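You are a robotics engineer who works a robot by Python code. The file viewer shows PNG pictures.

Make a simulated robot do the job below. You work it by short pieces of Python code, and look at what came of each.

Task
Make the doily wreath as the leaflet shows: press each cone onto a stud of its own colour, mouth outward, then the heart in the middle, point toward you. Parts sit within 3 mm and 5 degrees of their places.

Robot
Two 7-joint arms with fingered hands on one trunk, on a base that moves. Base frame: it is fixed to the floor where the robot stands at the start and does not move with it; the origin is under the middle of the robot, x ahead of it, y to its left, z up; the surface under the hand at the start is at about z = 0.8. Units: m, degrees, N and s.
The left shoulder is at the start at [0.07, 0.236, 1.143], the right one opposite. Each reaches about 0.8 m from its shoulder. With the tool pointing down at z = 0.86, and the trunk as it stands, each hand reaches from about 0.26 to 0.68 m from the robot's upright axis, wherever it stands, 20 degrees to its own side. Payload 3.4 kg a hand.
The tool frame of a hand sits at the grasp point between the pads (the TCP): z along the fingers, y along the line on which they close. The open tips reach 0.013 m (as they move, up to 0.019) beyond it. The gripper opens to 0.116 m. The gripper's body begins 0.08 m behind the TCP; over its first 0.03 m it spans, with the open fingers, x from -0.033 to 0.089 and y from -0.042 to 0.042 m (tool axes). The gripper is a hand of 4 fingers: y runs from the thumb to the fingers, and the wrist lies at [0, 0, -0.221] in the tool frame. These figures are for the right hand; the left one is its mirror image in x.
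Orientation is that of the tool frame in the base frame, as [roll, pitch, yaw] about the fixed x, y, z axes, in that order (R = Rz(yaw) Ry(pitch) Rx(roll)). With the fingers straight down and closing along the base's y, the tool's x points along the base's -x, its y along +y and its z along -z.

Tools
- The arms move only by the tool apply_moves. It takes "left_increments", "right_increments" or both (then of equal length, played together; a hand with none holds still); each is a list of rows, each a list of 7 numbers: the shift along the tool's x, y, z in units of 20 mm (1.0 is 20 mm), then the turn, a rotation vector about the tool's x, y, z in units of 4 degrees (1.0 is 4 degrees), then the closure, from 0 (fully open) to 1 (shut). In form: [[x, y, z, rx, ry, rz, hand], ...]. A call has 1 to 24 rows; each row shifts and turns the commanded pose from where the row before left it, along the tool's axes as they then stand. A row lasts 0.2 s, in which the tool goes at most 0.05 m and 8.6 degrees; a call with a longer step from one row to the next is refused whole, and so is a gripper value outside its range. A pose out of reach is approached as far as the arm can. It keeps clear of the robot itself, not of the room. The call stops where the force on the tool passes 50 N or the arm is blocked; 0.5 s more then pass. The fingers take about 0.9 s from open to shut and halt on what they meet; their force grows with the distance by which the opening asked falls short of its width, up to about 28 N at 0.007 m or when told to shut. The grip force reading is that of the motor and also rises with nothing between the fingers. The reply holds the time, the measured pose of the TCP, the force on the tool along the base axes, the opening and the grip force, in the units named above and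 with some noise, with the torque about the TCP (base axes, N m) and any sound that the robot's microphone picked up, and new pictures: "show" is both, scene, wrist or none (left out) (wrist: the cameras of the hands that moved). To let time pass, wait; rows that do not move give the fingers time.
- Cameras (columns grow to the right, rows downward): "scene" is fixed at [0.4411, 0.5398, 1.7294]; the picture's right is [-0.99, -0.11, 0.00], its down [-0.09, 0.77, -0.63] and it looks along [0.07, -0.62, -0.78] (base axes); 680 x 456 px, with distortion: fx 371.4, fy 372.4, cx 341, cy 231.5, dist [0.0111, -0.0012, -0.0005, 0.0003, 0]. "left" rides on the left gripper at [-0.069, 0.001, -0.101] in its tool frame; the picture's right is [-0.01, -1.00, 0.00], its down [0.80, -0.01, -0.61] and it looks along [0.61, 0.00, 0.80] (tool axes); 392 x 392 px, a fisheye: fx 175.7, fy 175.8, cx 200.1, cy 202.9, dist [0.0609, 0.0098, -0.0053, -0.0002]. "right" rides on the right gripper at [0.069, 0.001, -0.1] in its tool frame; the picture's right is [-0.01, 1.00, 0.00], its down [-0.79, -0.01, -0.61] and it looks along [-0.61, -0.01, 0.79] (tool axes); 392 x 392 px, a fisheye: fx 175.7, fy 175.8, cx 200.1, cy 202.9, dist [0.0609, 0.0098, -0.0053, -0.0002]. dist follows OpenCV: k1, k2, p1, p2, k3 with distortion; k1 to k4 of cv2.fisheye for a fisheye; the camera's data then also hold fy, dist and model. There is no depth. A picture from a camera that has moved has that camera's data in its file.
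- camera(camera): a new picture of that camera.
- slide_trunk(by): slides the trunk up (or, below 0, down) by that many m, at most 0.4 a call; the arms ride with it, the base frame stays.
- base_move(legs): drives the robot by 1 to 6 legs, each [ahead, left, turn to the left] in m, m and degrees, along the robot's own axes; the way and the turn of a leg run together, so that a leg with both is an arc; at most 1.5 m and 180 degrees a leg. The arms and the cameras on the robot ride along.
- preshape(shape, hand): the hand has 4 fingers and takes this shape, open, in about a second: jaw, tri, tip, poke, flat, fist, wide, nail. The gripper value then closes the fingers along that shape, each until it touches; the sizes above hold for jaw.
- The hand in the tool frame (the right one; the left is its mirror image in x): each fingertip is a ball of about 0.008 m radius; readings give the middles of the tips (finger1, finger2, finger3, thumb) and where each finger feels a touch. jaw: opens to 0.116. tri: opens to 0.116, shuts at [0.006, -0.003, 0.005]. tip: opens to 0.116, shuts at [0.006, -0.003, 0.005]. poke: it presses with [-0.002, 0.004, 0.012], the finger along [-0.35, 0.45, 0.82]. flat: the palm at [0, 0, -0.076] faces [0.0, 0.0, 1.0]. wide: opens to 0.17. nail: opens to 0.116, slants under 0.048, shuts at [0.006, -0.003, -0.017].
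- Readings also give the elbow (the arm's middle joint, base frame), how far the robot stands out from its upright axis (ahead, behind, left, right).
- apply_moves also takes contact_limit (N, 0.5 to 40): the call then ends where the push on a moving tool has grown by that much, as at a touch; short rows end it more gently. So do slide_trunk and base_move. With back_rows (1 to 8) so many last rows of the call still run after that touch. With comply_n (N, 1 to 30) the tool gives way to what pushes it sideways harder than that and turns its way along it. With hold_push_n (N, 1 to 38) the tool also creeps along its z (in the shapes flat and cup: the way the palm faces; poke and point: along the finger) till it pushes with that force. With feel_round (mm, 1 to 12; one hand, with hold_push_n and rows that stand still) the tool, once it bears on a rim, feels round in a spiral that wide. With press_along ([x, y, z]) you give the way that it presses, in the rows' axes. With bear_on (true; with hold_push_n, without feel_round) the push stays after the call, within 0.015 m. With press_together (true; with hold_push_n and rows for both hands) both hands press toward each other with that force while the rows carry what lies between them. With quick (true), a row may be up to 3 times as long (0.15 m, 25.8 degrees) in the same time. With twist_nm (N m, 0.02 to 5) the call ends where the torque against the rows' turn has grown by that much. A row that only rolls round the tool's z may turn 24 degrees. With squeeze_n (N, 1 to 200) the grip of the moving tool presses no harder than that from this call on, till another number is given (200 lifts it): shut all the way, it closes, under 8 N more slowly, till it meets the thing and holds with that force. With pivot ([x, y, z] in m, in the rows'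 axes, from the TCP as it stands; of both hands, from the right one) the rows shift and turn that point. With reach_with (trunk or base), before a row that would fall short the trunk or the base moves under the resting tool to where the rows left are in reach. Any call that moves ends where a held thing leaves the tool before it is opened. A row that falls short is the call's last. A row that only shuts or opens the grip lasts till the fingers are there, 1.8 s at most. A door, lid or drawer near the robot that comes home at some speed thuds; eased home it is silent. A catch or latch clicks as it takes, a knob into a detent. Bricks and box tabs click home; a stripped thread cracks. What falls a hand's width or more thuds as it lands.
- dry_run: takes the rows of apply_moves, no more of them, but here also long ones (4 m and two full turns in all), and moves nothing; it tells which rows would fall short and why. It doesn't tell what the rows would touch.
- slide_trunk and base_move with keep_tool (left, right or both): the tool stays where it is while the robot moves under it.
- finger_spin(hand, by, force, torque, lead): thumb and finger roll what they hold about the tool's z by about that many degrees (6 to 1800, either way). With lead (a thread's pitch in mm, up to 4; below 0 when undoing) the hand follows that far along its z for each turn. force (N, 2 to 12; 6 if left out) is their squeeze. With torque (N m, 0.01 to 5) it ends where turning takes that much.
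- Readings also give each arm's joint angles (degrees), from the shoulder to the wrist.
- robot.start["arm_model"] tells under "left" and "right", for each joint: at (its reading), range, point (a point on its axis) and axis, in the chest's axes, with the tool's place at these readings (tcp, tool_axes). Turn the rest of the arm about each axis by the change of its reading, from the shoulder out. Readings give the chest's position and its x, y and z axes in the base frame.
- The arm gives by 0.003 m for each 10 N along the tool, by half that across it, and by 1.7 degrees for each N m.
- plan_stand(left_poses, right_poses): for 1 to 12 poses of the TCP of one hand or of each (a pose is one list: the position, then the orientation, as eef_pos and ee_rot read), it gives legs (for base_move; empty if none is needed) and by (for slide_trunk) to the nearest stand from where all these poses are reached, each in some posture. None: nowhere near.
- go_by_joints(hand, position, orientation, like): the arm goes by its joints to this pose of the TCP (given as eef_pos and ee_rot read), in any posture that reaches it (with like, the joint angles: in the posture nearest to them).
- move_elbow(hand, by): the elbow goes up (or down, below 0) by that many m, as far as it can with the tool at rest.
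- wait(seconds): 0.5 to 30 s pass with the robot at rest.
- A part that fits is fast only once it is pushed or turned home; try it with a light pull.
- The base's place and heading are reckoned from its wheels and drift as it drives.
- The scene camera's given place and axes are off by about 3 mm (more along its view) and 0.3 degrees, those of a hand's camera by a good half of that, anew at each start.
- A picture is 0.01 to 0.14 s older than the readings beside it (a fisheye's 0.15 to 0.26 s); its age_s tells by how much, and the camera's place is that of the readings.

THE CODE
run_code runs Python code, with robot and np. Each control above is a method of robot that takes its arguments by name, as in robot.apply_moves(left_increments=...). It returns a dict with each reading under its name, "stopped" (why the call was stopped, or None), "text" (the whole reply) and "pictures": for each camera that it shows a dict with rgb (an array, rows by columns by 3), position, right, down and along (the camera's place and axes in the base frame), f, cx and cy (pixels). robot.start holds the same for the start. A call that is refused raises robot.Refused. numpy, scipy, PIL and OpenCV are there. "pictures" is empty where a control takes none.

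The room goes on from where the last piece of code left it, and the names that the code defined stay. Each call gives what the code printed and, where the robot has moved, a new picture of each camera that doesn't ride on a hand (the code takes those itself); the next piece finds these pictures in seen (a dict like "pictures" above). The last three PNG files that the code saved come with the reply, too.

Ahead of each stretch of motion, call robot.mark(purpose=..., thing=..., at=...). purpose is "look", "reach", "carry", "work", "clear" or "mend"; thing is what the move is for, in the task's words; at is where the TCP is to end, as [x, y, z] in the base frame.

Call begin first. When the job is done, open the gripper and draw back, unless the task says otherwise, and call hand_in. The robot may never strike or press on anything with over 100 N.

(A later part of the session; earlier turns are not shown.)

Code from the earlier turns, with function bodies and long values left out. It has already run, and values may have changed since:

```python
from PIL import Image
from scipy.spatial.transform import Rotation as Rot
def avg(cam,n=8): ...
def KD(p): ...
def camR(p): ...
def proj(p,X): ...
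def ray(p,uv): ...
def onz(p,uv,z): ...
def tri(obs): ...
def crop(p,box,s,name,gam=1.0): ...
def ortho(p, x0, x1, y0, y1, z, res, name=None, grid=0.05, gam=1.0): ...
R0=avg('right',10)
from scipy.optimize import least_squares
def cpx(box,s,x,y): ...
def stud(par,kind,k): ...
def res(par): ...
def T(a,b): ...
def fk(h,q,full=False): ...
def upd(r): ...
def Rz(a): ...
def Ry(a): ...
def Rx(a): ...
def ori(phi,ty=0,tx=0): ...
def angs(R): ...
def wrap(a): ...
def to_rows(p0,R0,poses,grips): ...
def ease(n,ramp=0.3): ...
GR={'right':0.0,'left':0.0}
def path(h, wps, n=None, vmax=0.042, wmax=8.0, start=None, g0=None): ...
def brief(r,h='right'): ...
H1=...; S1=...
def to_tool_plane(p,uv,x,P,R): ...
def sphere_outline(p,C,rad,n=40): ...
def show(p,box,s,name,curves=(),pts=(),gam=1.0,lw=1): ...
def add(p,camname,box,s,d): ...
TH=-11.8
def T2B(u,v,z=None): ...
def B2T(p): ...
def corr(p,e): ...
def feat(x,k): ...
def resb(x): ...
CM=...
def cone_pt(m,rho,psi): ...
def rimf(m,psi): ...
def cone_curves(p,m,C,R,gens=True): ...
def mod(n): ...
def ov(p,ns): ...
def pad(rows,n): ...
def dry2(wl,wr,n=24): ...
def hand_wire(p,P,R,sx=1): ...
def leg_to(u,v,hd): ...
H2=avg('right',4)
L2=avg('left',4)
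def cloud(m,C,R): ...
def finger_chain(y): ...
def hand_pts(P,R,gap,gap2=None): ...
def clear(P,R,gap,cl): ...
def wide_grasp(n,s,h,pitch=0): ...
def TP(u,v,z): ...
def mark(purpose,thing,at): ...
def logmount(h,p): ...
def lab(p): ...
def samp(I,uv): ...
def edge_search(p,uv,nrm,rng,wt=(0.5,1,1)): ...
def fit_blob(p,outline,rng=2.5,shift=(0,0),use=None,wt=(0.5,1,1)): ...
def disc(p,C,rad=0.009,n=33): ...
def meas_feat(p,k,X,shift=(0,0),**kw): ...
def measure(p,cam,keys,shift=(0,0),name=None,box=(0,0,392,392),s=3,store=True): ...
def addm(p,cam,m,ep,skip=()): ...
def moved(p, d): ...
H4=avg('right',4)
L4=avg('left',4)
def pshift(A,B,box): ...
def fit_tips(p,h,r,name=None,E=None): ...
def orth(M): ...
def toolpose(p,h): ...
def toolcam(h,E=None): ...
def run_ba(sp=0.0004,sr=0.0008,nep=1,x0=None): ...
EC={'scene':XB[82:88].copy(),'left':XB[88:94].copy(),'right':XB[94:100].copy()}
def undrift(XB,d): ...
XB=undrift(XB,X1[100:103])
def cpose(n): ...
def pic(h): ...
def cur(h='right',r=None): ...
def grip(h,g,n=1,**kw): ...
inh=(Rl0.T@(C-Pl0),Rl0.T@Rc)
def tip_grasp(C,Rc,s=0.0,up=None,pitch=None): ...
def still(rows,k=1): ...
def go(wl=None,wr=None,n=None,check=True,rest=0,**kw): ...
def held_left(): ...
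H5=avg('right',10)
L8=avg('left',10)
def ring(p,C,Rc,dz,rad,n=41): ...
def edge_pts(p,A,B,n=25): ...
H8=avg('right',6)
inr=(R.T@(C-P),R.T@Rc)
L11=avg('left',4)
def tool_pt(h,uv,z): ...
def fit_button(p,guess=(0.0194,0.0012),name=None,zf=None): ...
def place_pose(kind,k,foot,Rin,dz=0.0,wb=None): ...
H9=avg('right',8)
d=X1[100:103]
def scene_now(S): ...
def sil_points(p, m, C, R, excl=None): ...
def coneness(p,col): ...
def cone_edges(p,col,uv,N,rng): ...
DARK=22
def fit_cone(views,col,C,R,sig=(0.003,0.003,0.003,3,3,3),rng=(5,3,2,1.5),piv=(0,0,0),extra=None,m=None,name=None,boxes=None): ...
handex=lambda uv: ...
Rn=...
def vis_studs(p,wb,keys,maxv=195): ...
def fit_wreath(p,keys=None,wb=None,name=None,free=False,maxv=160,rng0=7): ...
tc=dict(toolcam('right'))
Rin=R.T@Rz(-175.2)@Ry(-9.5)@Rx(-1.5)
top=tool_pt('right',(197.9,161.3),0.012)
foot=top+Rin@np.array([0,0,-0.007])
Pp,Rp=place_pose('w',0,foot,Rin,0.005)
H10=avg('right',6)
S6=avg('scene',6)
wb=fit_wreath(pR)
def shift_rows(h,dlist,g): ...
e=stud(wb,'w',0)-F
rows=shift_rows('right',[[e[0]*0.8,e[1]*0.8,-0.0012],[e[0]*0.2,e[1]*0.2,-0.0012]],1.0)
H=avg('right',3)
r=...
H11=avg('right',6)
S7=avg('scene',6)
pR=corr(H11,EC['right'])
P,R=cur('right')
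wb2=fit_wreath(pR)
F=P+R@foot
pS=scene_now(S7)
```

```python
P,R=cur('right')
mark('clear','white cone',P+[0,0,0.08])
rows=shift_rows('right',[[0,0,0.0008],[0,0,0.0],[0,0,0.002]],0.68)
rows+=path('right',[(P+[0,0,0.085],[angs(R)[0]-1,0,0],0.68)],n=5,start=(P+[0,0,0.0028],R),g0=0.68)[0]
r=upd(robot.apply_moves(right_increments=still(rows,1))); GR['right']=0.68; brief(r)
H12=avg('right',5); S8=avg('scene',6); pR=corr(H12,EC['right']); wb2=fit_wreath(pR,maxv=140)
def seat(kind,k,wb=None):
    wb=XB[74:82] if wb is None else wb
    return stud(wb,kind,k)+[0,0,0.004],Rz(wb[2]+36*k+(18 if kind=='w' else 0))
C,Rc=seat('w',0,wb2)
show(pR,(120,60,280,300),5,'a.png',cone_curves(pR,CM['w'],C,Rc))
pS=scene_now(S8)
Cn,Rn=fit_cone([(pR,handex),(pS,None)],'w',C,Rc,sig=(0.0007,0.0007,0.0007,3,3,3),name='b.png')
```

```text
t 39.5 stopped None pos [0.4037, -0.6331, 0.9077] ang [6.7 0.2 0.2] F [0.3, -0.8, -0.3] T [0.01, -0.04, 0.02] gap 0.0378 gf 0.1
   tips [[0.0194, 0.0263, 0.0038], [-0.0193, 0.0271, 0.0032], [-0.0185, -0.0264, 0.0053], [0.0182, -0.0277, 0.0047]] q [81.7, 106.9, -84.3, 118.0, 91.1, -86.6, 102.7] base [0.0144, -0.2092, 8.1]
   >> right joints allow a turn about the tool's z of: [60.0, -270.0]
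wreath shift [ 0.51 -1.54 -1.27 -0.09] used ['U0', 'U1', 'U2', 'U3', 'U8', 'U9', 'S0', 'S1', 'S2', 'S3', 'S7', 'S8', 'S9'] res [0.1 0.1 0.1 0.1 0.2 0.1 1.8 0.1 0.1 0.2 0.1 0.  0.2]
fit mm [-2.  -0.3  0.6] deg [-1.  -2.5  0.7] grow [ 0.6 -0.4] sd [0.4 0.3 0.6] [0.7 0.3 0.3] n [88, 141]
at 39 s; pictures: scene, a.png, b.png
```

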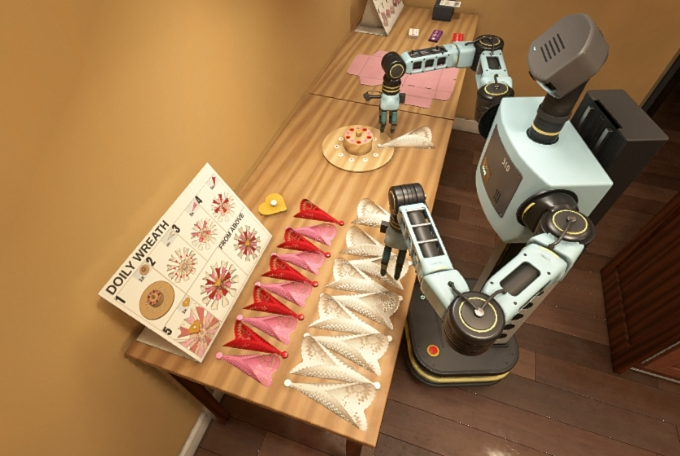

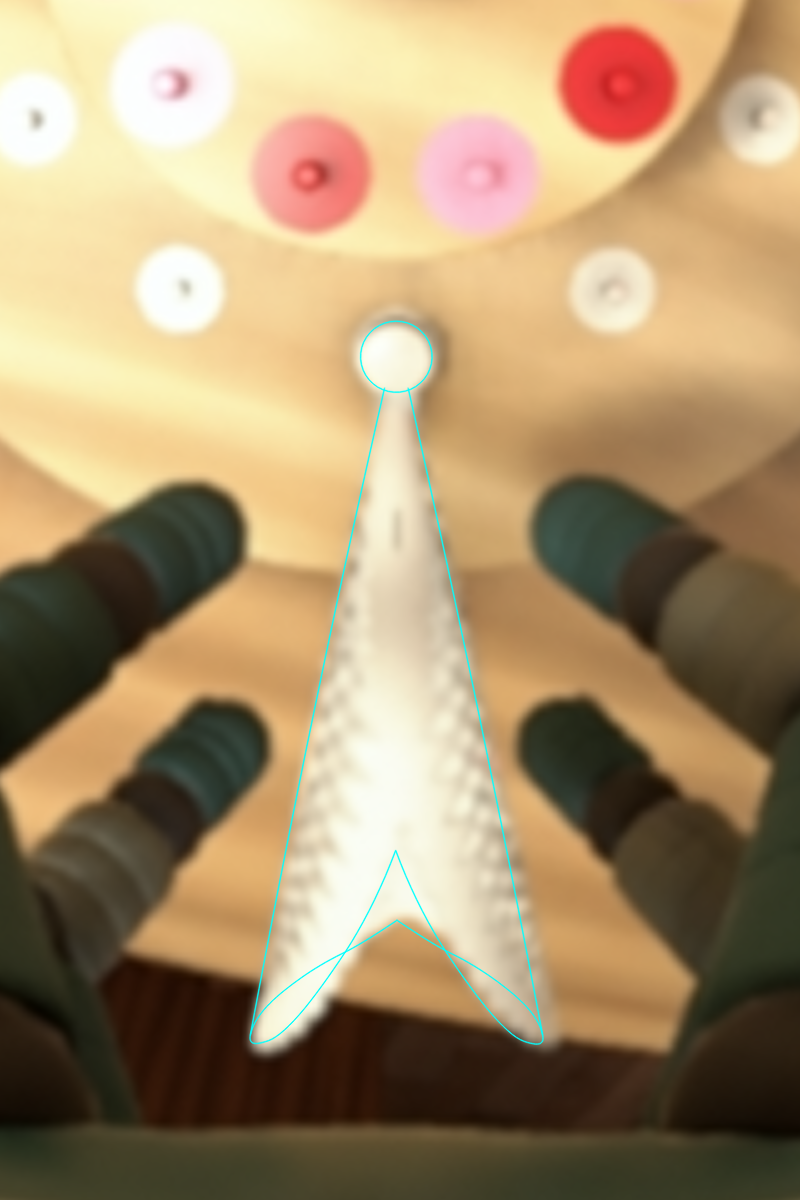

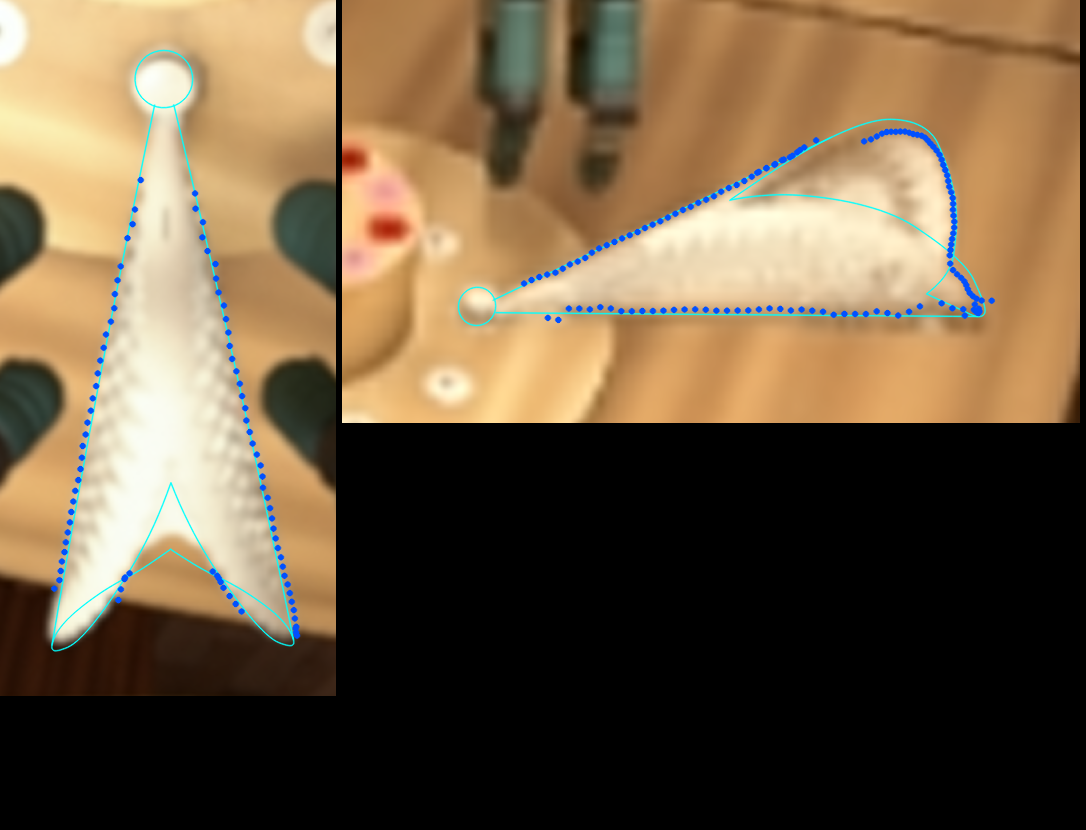

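```python
def cone_pt(m,rho,psi):
    e=np.radians(m['e']);al=np.radians(m['al']);psi=np.radians(psi)
    a=np.array([np.cos(e),0,np.sin(e)]);dn=np.array([np.sin(e),0,-np.cos(e)]);yy=np.array([0,m.get('ky',1.0),0])
    d=np.cos(al)*a+np.sin(al)*(np.multiply.outer(np.cos(psi),dn)+np.multiply.outer(np.sin(psi),yy))
    return np.array([m['ax'],0,m['az']])+np.asarray(rho)[...,None]*d
def now0(p,cam):
    # a picture from before the drive, in the present frame
    q=corr(p,EC[cam]); Rr_=Rz(d[2]); c=np.array([0,-0.2,0]); q['position']=Rr_.T@(q['position']-[d[0],d[1],0]-c)+c
    for k in('right','down','along'): q[k]=Rr_.T@q[k]
    return q
def cone_edges(p,col,uv,N,rng):
    t=np.arange(-rng-1,rng+1+1e-6,0.25); q=uv[:,None]+t[None,:,None]*N[:,None]
    Lb=samp(lab(p),q); v=samp(coneness(p,col),q)[...,0]
    g=v[:,:-8]-v[:,8:]; tt=t[4:-4]; k=np.clip(g.argmax(1),1,len(tt)-2); i=np.arange(len(uv))
    a,b,c=g[i,k-1],g[i,k],g[i,k+1]; off=np.clip(0.5*(a-c)/np.minimum(a-2*b+c,-1e-9),-1,1)
    ok=(g.argmax(1)>0)&(g.argmax(1)<len(tt)-1)&(b>5)&(Lb[...,0].min(1)>DARK)
    return tt[k]+0.25*off,np.where(ok,np.minimum(b/12,1),0)
def calib_shape(col,data,name):
    m0=dict(mod(col)); m0.setdefault('ky',1.0); keys=['ax','az','e','al','ky']
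    def mk(x):
        m=dict(m0); 
        for i,k in enumerate(keys): m[k]=m0[k]+x[i]
        m['rim']=list(np.array(m0['rim'])+x[5:12]); return m
    nd=len(data); sig=np.r_[0.004,0.002,1.5,1,0.06,[0.005]*7,np.tile([0.0008,0.0008,0.0006,0.4,0.4],nd)]; x=np.zeros(len(sig))
    def ps(x,i,C,R): y=x[12+5*i:17+5*i]; return C+y[:3],R@Rz(y[3]),y[4]
    for rg in (3,2,1.5):
        m=mk(x); D=[]
        for i,(p,C,R,ex) in enumerate(data):
            Cn,Rn,g=ps(x,i,C,R); F,Pp,N=sil_points(p,m,Cn,Rn,ex); uv=proj(p,Cn+cone_pt(m,F*rimf(m,Pp),Pp)@Rn.T)+g*N
            dd,w=cone_edges(p,col,uv,N,rg); k=w>0; D.append((F[k],Pp[k],N[k],(uv+dd[:,None]*N)[k],w[k]))
        def f(x):
            m=mk(x); r=[]
            for i,((p,C,R,ex),(F,Pp,N,t,w)) in enumerate(zip(data,D)):
                if not len(F): continue
                Cn,Rn,g=ps(x,i,C,R); r.append((((proj(p,Cn+cone_pt(m,F*rimf(m,Pp),Pp)@Rn.T)-t)*N).sum(1)+g)*w/0.7)
            e=np.concatenate(r); return np.r_[np.sign(e)*np.sqrt(np.log1p(e**2)),x/sig]
        x=least_squares(f,x,x_scale=sig,max_nfev=12).x
    m=mk(x); print({k:np.round(v,4) for k,v in m.items()}); print((x[12:].reshape(-1,5)*[1e3,1e3,1e3,1,1]).round(1),[len(q[0]) for q in D])
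    ims=[]
    for i,((p,C,R,ex),q) in enumerate(zip(data,D)):
        Cn,Rn,g=ps(x,i,C,R); cs=cone_curves(p,m,Cn,Rn); allp=np.vstack(cs); lo=np.maximum(allp.min(0)-8,0); hi=np.minimum(allp.max(0)+8,[p['rgb'].shape[1],p['rgb'].shape[0]])
        sc=int(max(2,min(12,480//(hi-lo).max()))); im=show(p,(*lo,*hi),sc,None,cs,[q[3]] if len(q[3]) else [])[:490,:490]
        ims.append(np.pad(im,((0,490-im.shape[0]),(0,490-im.shape[1]),(0,0))))
    while len(ims)%3: ims.append(ims[0]*0)
    Image.fromarray(np.vstack([np.hstack(ims[i:i+3]) for i in range(0,len(ims),3)])).save(name)
    return m
L12=avg('left',5); pS1=now0(S1,'scene')
data=[(now0(H1,'right'),*cpose('w1'),handex),(now0(R0,'right'),*cpose('w1'),None),(pS1,*cpose('w10'),None),(pS1,*cpose('w1'),None),(pS1,*cpose('w7'),None),
      (corr(L4,EC['left']),*cpose('w2'),handex),(corr(L12,EC['left']),*cpose('w4'),handex),(corr(H4,EC['right']),*cpose('w1'),handex),(corr(L2,EC['left']),*cpose('w10'),handex),
      (corr(H2,EC['right']),*cpose('w1'),handex),(corr(L12,EC['left']),*cpose('w1'),handex),(corr(L12,EC['left']),*cpose('w3'),handex)]
mw=calib_shape('w',data,'a.png')
```

```text
{'ax': np.float64(-0.002), 'az': np.float64(-0.0022), 'e': np.float64(12.9521), 'al': np.float64(13.7435), 'rim': array([0.1931, 0.2075, 0.216 , 0.2087, 0.1886, 0.1506, 0.1157]), 'ky': np.float64(0.9732)}
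[[-0.7 -0.4 -0.5 -0.1  0. ]
 [ 0.9 -0.9 -0.1 -0.4 -0.2]
 [-0.4 -0.5  0.1 -0.2 -0.4]
 [-0.5 -1.   0.5  0.  -0.2]
 [ 0.8 -1.   0.3  0.  -0.5]
 [ 0.2  0.4  0.2 -0.3 -0.4]
 [-1.4  1.7 -0.5 -0.3 -0.5]
 [-1.   0.7  0.5 -0.1 -0. ]
 [ 1.  -1.5  0.6  0.4  0.3]
 [-0.  -0.5 -0.2 -0.1  0.3]
 [ 0.7  0.6 -0.2 -0.2 -0.2]
 [-1.3  0.1 -0.6 -0.4 -0. ]] [130, 126, 128, 102, 122, 113, 113, 96, 101, 61, 56, 111]
at 39 s; pictures: a.png
```

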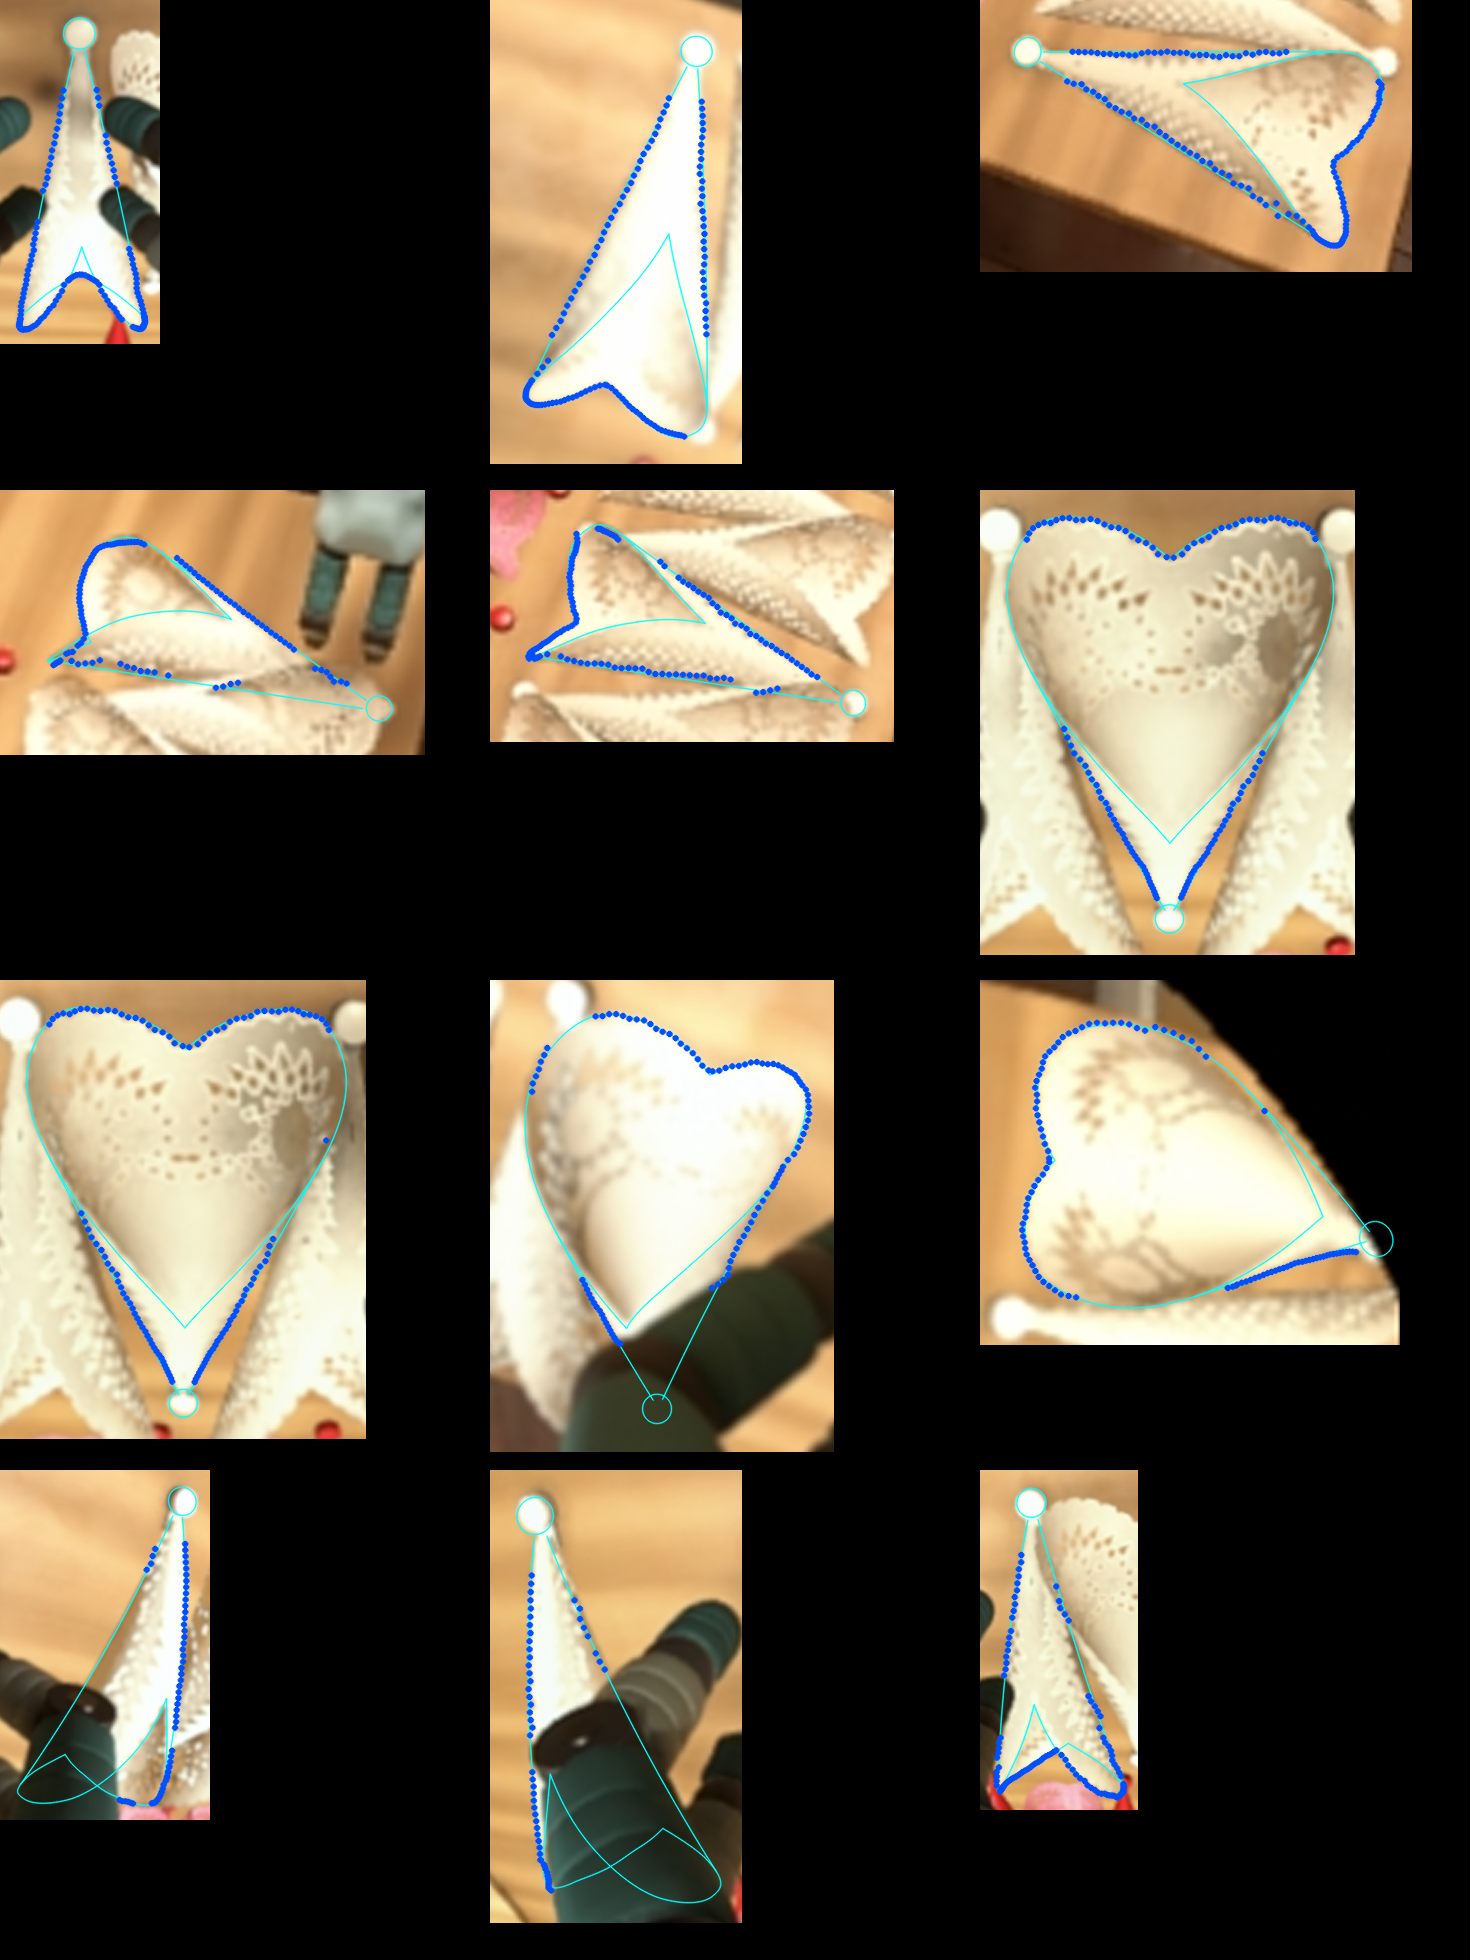

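```python
CM['w']=mw
pR=corr(H12,EC['right']); pS=scene_now(S8); C,Rc=seat('w',0,wb2)
print('placed, both'); Cn,Rn=fit_cone([(pR,handex),(pS,None)],'w',C,Rc,sig=(0.0005,0.0005,0.0005,3,3,3),name='a.png')
print('hand only'); fit_cone([(pR,handex)],'w',C,Rc,sig=(0.0003,0.0003,0.0003,3,3,3))
print('scene only'); fit_cone([(pS,None)],'w',C,Rc,sig=(0.0005,0.0005,0.0005,3,3,0.3))
print('before snap'); P,R=toolpose(H10,'right'); fit_cone([(corr(H10,EC['right']),handex),(scene_now(S6),lambda uv:uv[:,0]<398)],'w',P+R@foot+[0,0,0.004],Rc,sig=(0.0005,0.0005,0.0005,3,3,3))
print('at pass'); P,R=toolpose(H8,'right'); C_,R_=fit_cone([(corr(H8,EC['right']),handex),(corr(L11,EC['left']),handex)],'w',P+R@inr[0],R@inr[1],sig=(0.001,0.001,0.001,3,3,3),name='b.png')
print('in left'); P,R=toolpose(L8,'left'); C_,R_=fit_cone([(corr(H5,EC['right']),handex),(corr(L8,EC['left']),handex)],'w',P+R@inh[0],R@inh[1],sig=(0.001,0.001,0.001,3,3,3),name='c.png')
```

```text
placed, both
fit mm [-0.9 -0.3  0.1] deg [-1.2 -3.   0.7] grow [ 0.3 -0.4] sd [0.3 0.3 0.4] [0.6 0.2 0.2] n [92, 145]
hand only
fit mm [ 0.1 -0.2  0.1] deg [-0.2 -0.3  0.9] grow [0.6] sd [0.3 0.2 0.3] [0.5 0.2 0.2] n [109]
scene only
fit mm [-0.7  0.2  0.1] deg [-3.4 -3.1  0.1] grow [-0.4] sd [0.4 0.5 0.5] [1.2 0.4 0.3] n [146]
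before snap
fit mm [-0.2  0.4 -0. ] deg [-1.9 -1.8 -0.7] grow [ 0.4 -0.5] sd [0.4 0.4 0.5] [1.4 0.3 0.4] n [31, 115]
at pass
fit mm [-0.7 -0.7  0.5] deg [-0.8 -1.4 -0.2] grow [-0.1  0.1] sd [0.5 0.4 0.9] [0.8 0.4 0.2] n [26, 90]
in left
fit mm [0.6 0.3 0.2] deg [ 0.2 -0.2  0.5] grow [-0.1 -0.4] sd [0.3 0.3 0.6] [0.4 0.2 0.1] n [36, 122]
at 39 s; pictures: a.png, b.png, c.png
```

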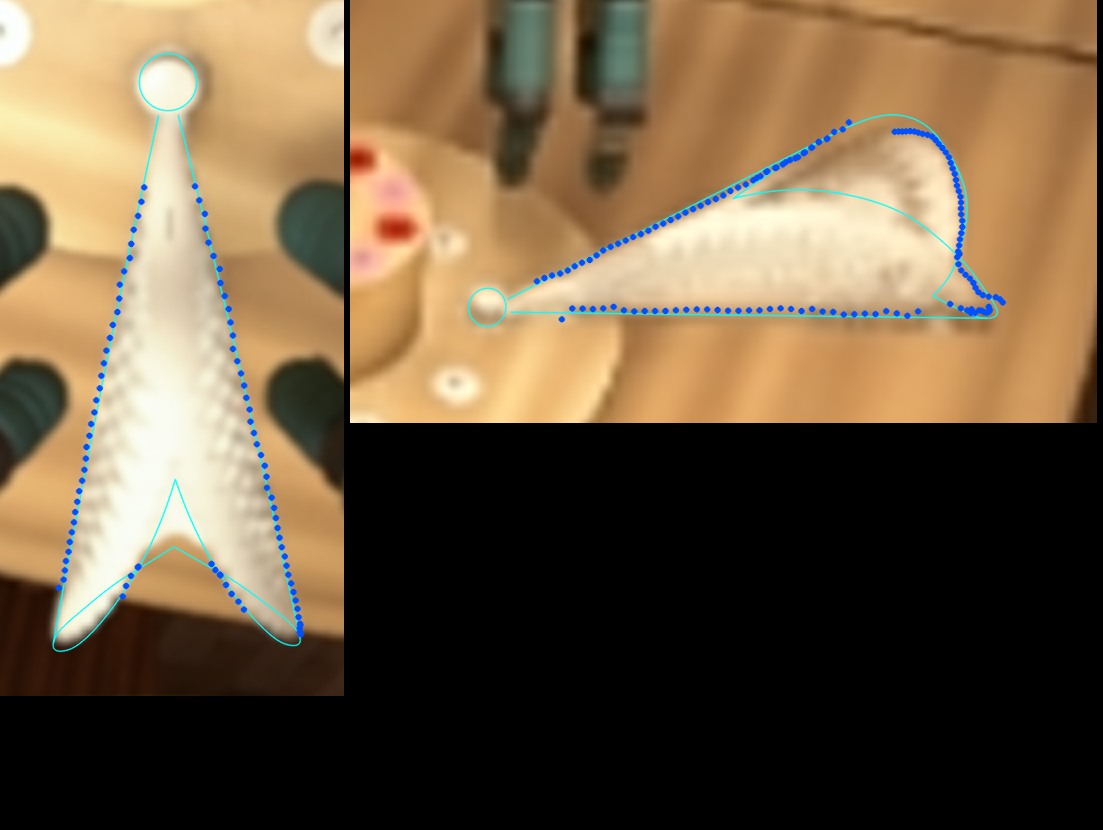

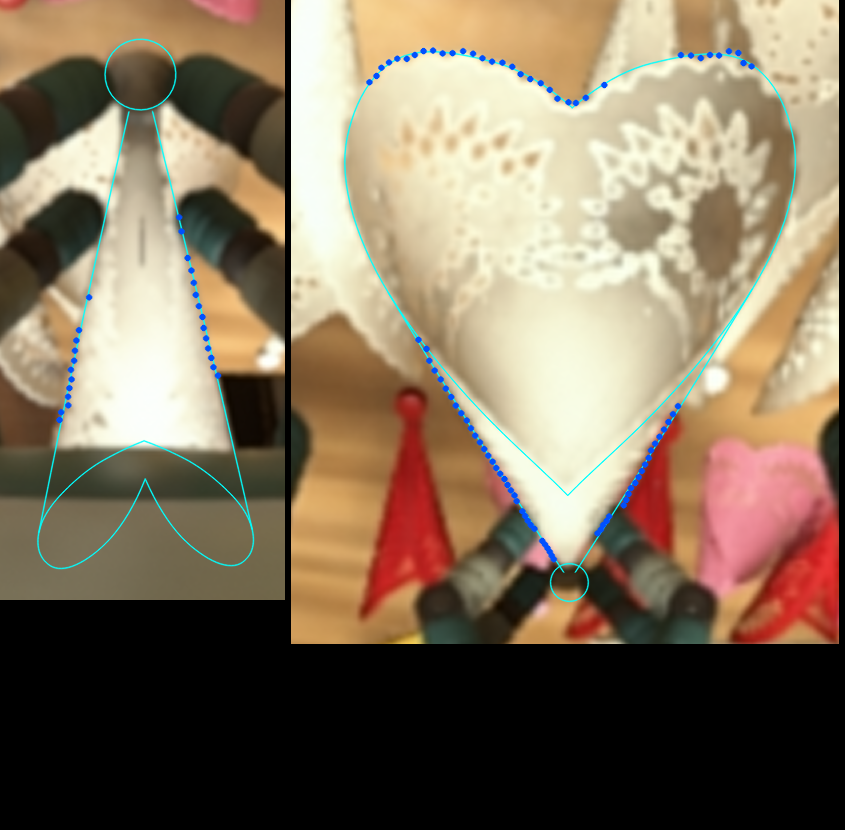

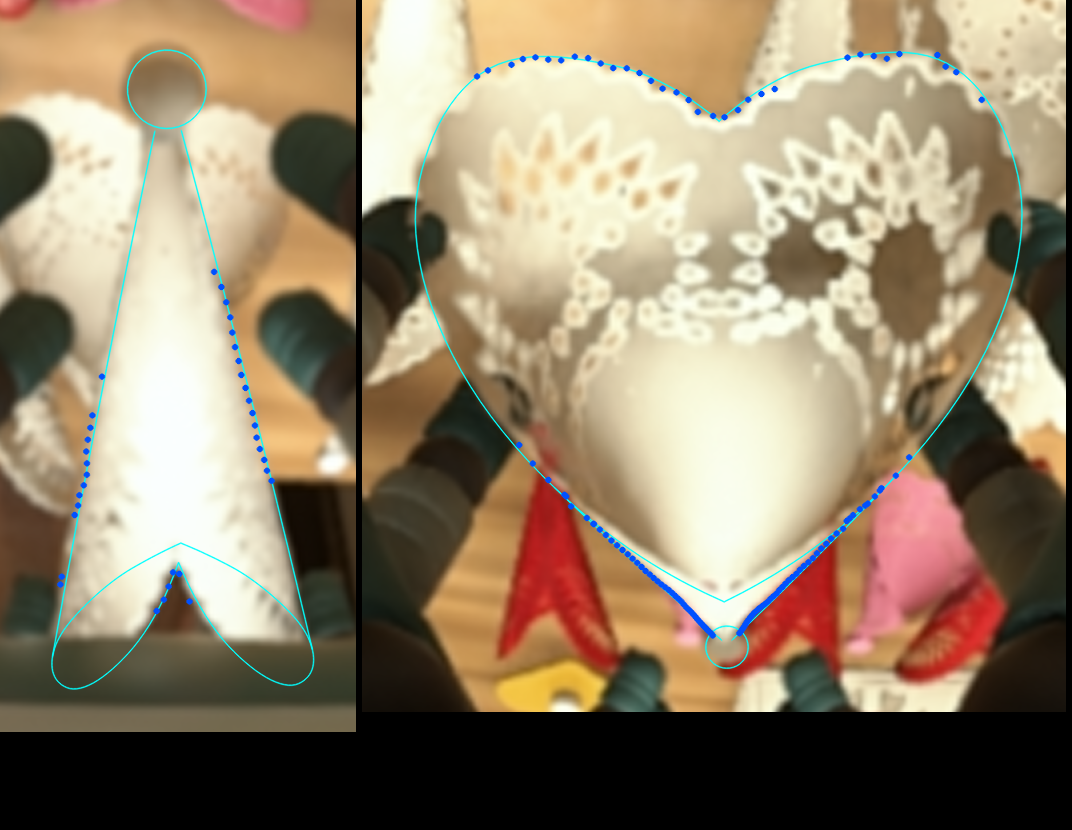

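```python
PITCH=8.0; FOOT0=np.array([0.0185,0.0012,0.020])
def tip_grasp(C,Rc):
    R=Rc@ori(180,PITCH); return C+Rc@np.array([0,0,-0.004])-R@FOOT0,R
WG={'w':(0.167,0.039,0.15),'s':(0.124,0.029,0.34)}
def wgrasp(C,Rc,col):
    s,h,g=WG['w' if col=='w' else 's']; R=ori(np.degrees(np.arctan2(Rc[1,0],Rc[0,0]))+180); return C+Rc@np.array([s,0,h])-R@[0,0,0.005],R,g
def view(h,n=4): return corr(avg(h,n),EC[h])
def look_pick(n,h='left',name='a.png'):
    p=view(h); C,Rc=cpose(n)
    C,Rc=fit_cone([(p,handex)],n[0],C,Rc,sig=(0.003,0.003,0.001,0.3,0.3,2),rng=(4,2,1.5),name=name); return C,Rc
def pick_rows(C,Rc,col):
    Pg,Rg,g=wgrasp(C,Rc,col); rows=path('left',[(Pg,angs(Rg),g)],n=6)[0]
    return rows+[[0,0,0,0,0,0,g],[0,0,0,0,0,0,1.0],[0,0,0,0,0,0,1.0]],Pg
C,Rc=look_pick('w4')
rows,Pg=pick_rows(C,Rc,'w')
mark('reach','white cone',Pg)
r=upd(robot.apply_moves(left_increments=rows,squeeze_n=5)); GR['left']=1.0; brief(r,'left'); print(r.get('left_touch'))
P,R=cur('left'); print((P-Pg).round(4)); p=view('left')
C,Rc=fit_cone([(p,handex)],'w',C,Rc,sig=(0.002,0.002,0.001,1,0.7,2),rng=(4,2,1.5),name='b.png'); inh=(R.T@(C-P),R.T@Rc); print(inh[0].round(4))
```

```text
fit mm [ 1.7 -1.5 -0.3] deg [-0.1  0.1 -0.2] grow [-0.5] sd [0.4 0.3 0.8] [0.3 0.2 0.1] n [113]
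t 42.3 stopped None pos [0.3585, -0.0473, 0.8498] ang [-11.9   0.4  -0.2] F [0.0, 0.3, 0.7] T [0.03, 0.03, 0.01] gap 0.0875 gf 0.3
   tips [[-0.0193, 0.0557, 0.0053], [0.0184, 0.0452, 0.0046], [0.019, -0.0459, 0.0049], [-0.0171, -0.0544, 0.0052]] q [76.8, 44.1, -90.7, 123.8, -103.8, 86.7, 149.9] base [0.0144, -0.2092, 8.1]
   >> right_mean force: [0.02, -0.01, 0.02]
   >> left joints allow a turn about the tool's z of: [320.0, -20.0]
[None, [0.0166, 0.038, 0.0038], [0.0173, -0.0397, 0.0041], None]
[-0.0004 -0.0009  0.0014]
fit mm [1.9 4.1 0.2] deg [ 0.2 -0.4 -0.7] grow [-0.6] sd [0.3 0.4 0.7] [0.5 0.2 0.1] n [117]
[0.1651 0.0034 0.0461]
at 42 s; pictures: scene, a.png, b.png
```

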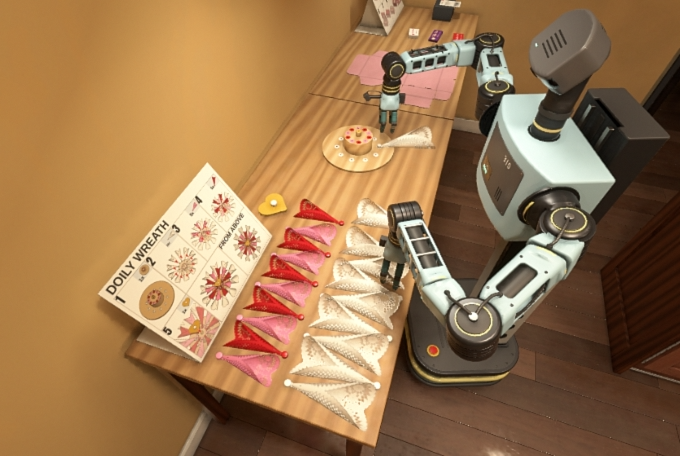

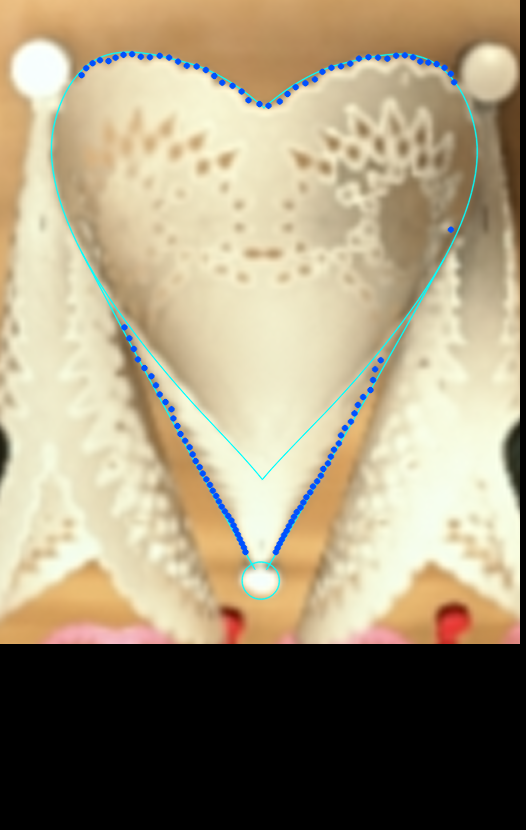

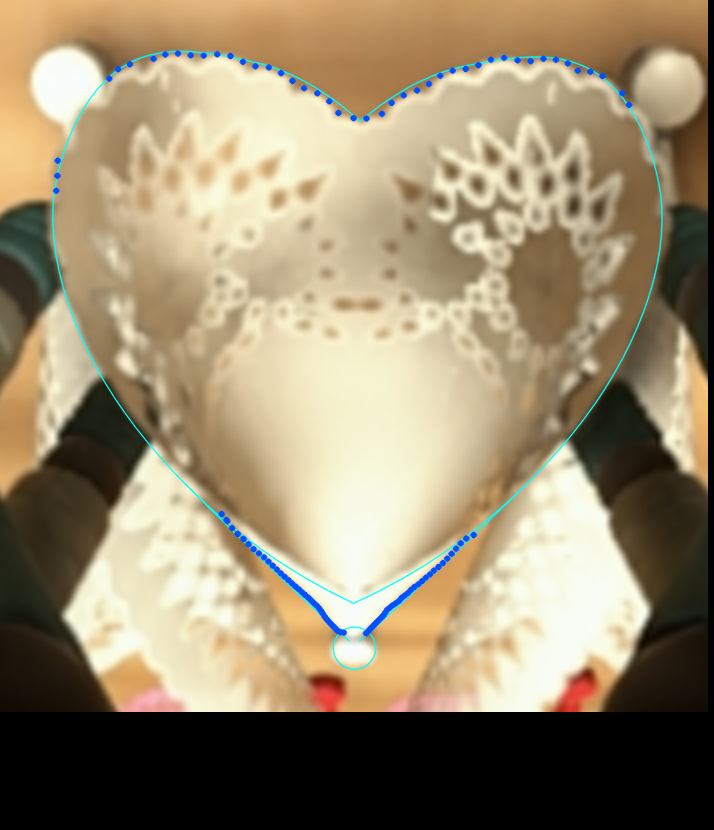

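```python
def to_pass(PH,phiL,col,thing,viaR=None,dphiR=None,dphiL=None,wait=3,pitchL=0,hov=0.026,lift=0.05):
    RH=ori(phiL,pitchL); C=PH+RH@inh[0]; Rc=RH@inh[1]; Pt,Rt=tip_grasp(C,Rc)
    Pl_,Rl_=cur('left'); Pr_,Rr_=cur('right'); dl=PH-Pl_; dl[2]=0
    wl=[(Pl_+[0,0,0.012],angs(Rl_),1.0),(Pl_+[0,0,lift]+0.03*dl,angs(Rl_),1.0),(Pl_+0.25*dl+[0,0,PH[2]-Pl_[2]-0.012],angs(Rl_),1.0),(PH,angs(RH),1.0)]
    if dphiL is not None:
        wl[2]=(wl[2][0],angs(Rl_)+[0.15*dphiL,0,0],1.0,0.15*dphiL); wl[3]=wl[3]+(0.85*dphiL,)
    aR=angs(Rt); a0=angs(Rr_); dR=wrap(aR[0]-a0[0]) if dphiR is None else wrap(aR[0]-a0[0]-dphiR)+dphiR
    dv=Pr_-Pt; dv[2]=0; dv/=np.linalg.norm(dv)
    via=Pt+dv*0.075+[0,0,0.055]-Rc[:,0]*0.012
    wr=[(via,[aR[0]-0.04*dR,aR[1]*0.7,0],0.69,0.96*dR),(Pt+[0,0,hov],aR,0.69,0.04*dR)]
    if viaR is not None: wr=[(viaR[0],[a0[0]+viaR[1]*dR,0,0],0.69,viaR[1]*dR),(via,wr[0][1],0.69,(0.96-viaR[1])*dR),wr[1]]
    st={'left':(Pl_,Rl_),'right':(Pr_,Rr_)}
    nl=len(path('left',wl,start=st['left'],vmax=0.025)[0]); nr=len(path('right',wr,start=st['right'])[0]); n=max(nl+wait+1,nr)
    rl=[[0,0,0,0,0,0,1.0]]*wait+path('left',wl,n=n-wait-1,start=st['left'])[0]+[[0,0,0,0,0,0,1.0]]
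    rr=path('right',wr,n=n,start=st['right'])[0]
    mark('carry',thing,PH); return run2(still(rl),still(rr))
def merge(rows,k):
    out=[]
    for i in range(0,len(rows),k):
        p=np.zeros(3);R=np.eye(3)
        for w in rows[i:i+k]: p=p+R@np.array(w[:3]); R=R@Rot.from_rotvec(np.radians(np.array(w[3:6])*4)).as_matrix()
        out.append([*map(float,p),*map(float,np.degrees(Rot.from_matrix(R).as_rotvec())/4),w[6]])
    return out
def run2(rl,rr,check=True,**kw):
    rows={h:v for h,v in(('left',rl),('right',rr)) if v}; n=max(len(v) for v in rows.values()); rows={h:pad(v,n) for h,v in rows.items()}
    k=int(np.ceil(n/24)); cuts=np.linspace(0,n,k+1).round().astype(int)
    if check:
        t=robot.dry_run(**{h+'_increments':merge(v,k) for h,v in rows.items()})['text']
        if 'short' in t:
            print('\n'.join(l for l in t.split('\n') if 'fingertips at' not in l)); raise RuntimeError('not in reach')
    for i in range(k):
        r=upd(robot.apply_moves(**{h+'_increments':v[cuts[i]:cuts[i+1]] for h,v in rows.items()},**kw))
        for h,v in rows.items(): GR[h]=v[cuts[i+1]-1][6]
        if r['stopped']: print('STOPPED',r['stopped']); break
    return r
def look_pass(col,name='a.png'):
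    pR=view('right'); pL=view('left'); C,Rc=held_left()
    C,Rc=fit_cone([(pR,handex),(pL,handex)],col,C,Rc,sig=(0.002,0.002,0.002,2,1.5,1.5),rng=(4,2,1.5),piv=(0.14,0,0.03),name=name)
    return C,Rc,pR,pL
r=to_pass(TP(0.413,-0.05,0.944),TH+5,'w','white cone'); brief(r); brief(r,'left'); print(r.get('left_touch'))
C,Rc,pR,pL=look_pass('w')
print(Rot.from_matrix(Rc).as_euler('ZYX',degrees=True).round(1))
show(pR,(170,120,230,180),14,'b.png',[ring(pR,C,Rc,0.003,0.008),(ring(pR,C,Rc,-0.004,0.008),(255,0,255))],gam=0.7)
```

```text
t 46.7 stopped None pos [0.5387, -0.1543, 0.9371] ang [-7.6  6.7 -0.1] F [-0.3, -0.4, 0.6] T [0.01, 0.02, 0.01] gap 0.0371 gf 0.1
   tips [[0.0189, 0.0257, 0.0035], [-0.0183, 0.0261, 0.0041], [-0.0185, -0.0264, 0.0053], [0.0182, -0.0277, 0.0047]] q [86.5, 14.1, -83.6, 79.1, 78.7, -93.8, 169.9] base [0.0144, -0.2092, 8.1]
   >> left joints allow a turn about the tool's z of: [330.0, -10.0]
   >> right joints allow a turn about the tool's z of: [0.0, -340.0]
t 46.7 stopped None pos [0.3947, -0.1343, 0.9457] ang [-7.  -0.2 -0.1] F [0.3, 0.5, 0.5] T [0.02, 0.0, -0.02] gap 0.0842 gf 5.2
   tips [[-0.0191, 0.0531, 0.0046], [0.0188, 0.0447, 0.0049], [0.0188, -0.0442, 0.0054], [-0.0172, -0.0532, 0.0054]] q [85.9, 23.1, -82.6, 109.4, -91.5, 96.6, 160.8] base [0.0144, -0.2092, 8.1]
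   >> left joints allow a turn about the tool's z of: [330.0, -10.0]
   >> right joints allow a turn about the tool's z of: [0.0, -340.0]
[[-0.0196, 0.0469, 0.0002], [0.0167, 0.0381, 0.0039], [0.0165, -0.0379, 0.0048], [-0.0204, -0.0476, -0.0007]]
fit mm [ 0.4 -1.4 -0.4] deg [ 1.3 -0.   1.3] grow [0. 0.] sd [0.4 0.1 0.7] [0.5 0.2 0.1] n [29, 124]
[173.6  -1.    1.4]
at 47 s; pictures: scene, a.png, b.png
```

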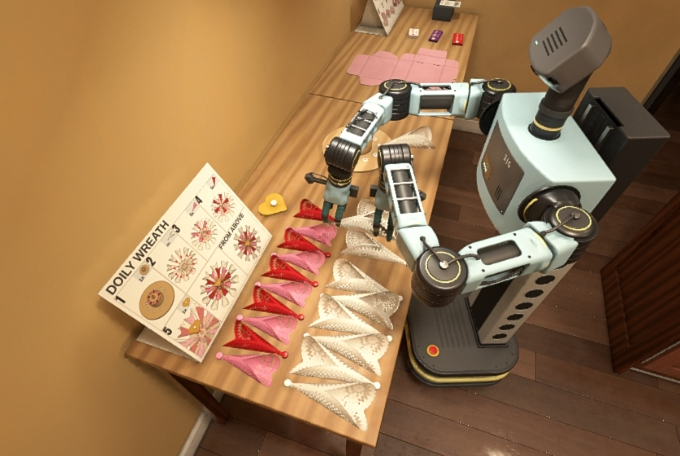

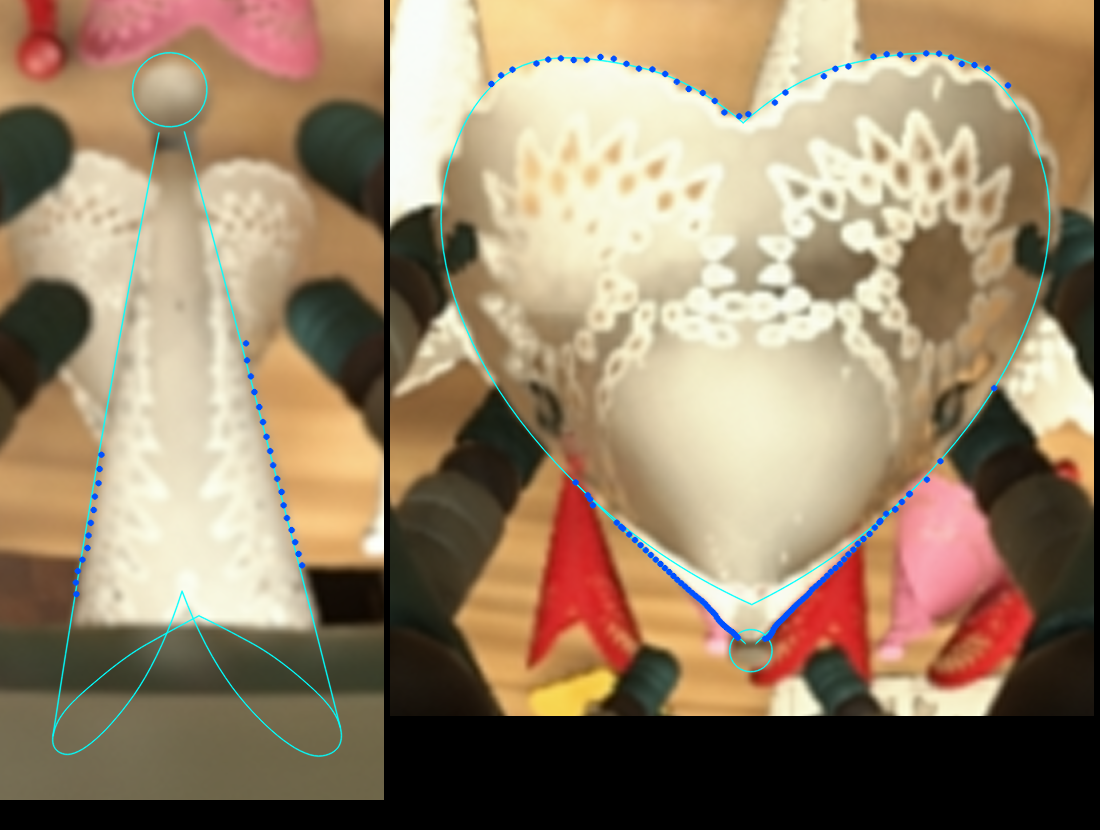

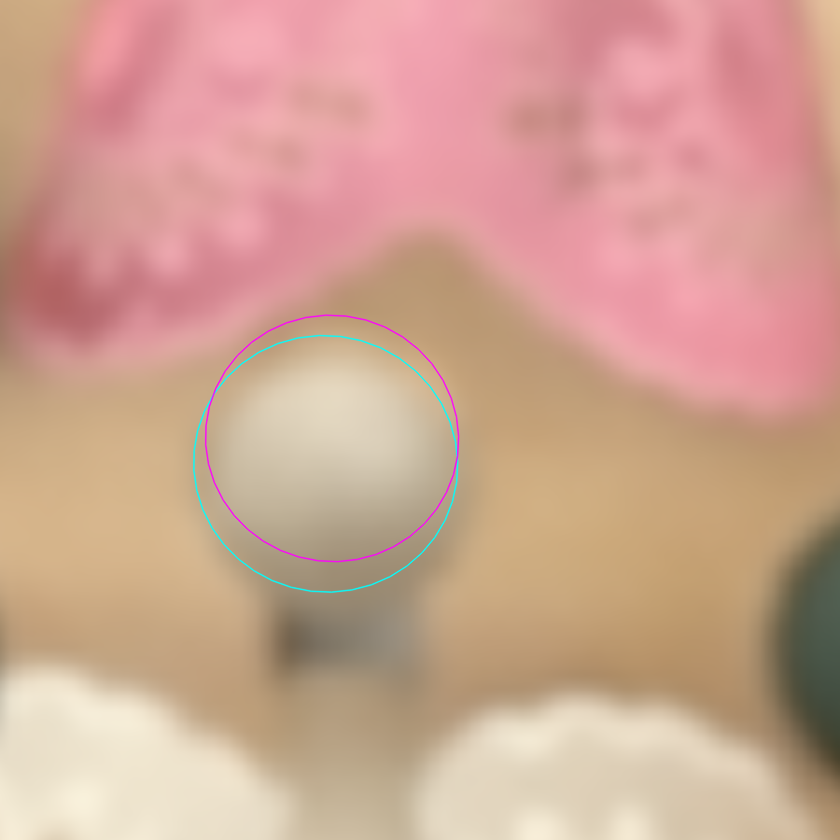

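```python
def take_tip(C,Rc,thing,dy=0.0,nclose=4):
    Pt,Rt=tip_grasp(C+Rc@np.array([0,dy,0]),Rc); mark('reach',thing,Pt)
    rows=path('right',[(Pt,angs(Rt),0.70)],n=4)[0]
    r=run2(None,rows+[[0,0,0,0,0,0,0.70]]+[[0,0,0,0,0,0,1.0]]*nclose,squeeze_n=8)
    P,R=cur('right'); print('off',(R.T@(P-Pt)*1e3).round(1),'gf',r['right_grip_force'],'tips',r['right_fingertips'],'touch',r.get('right_touch'),'q7',r['right_joint angles'][6],'F',r['right_contact_force'])
    return r
r=take_tip(C,Rc,'white cone',dy=0.0003)
pR=view('right'); pL=view('left')
show(pR,(150,130,250,230),10,'a.png',[ring(pR,C,Rc,0.003,0.008),(ring(pR,C,Rc,-0.004,0.008),(255,0,255))],gam=0.7)
show(pL,(165,240,235,290),14,'b.png',[ring(pL,C,Rc,0.003,0.008)],gam=0.7)
```

```text
off [ 1.  -2.1 -0.4] gf 5.3 tips [[0.0186, 0.0066, 0.005], [-0.0188, 0.0158, 0.0049], [-0.0189, -0.0158, 0.0039], [0.0181, -0.0083, 0.0035]] touch [[0.018, 0.0076, 0.0133], [-0.0206, 0.0102, 0.0044], [-0.0195, -0.0114, 0.0038], [0.0181, -0.0076, 0.0127]] q7 169.5 F [-1.2, -0.9, 0.1]
at 50 s; pictures: scene, a.png, b.png
```

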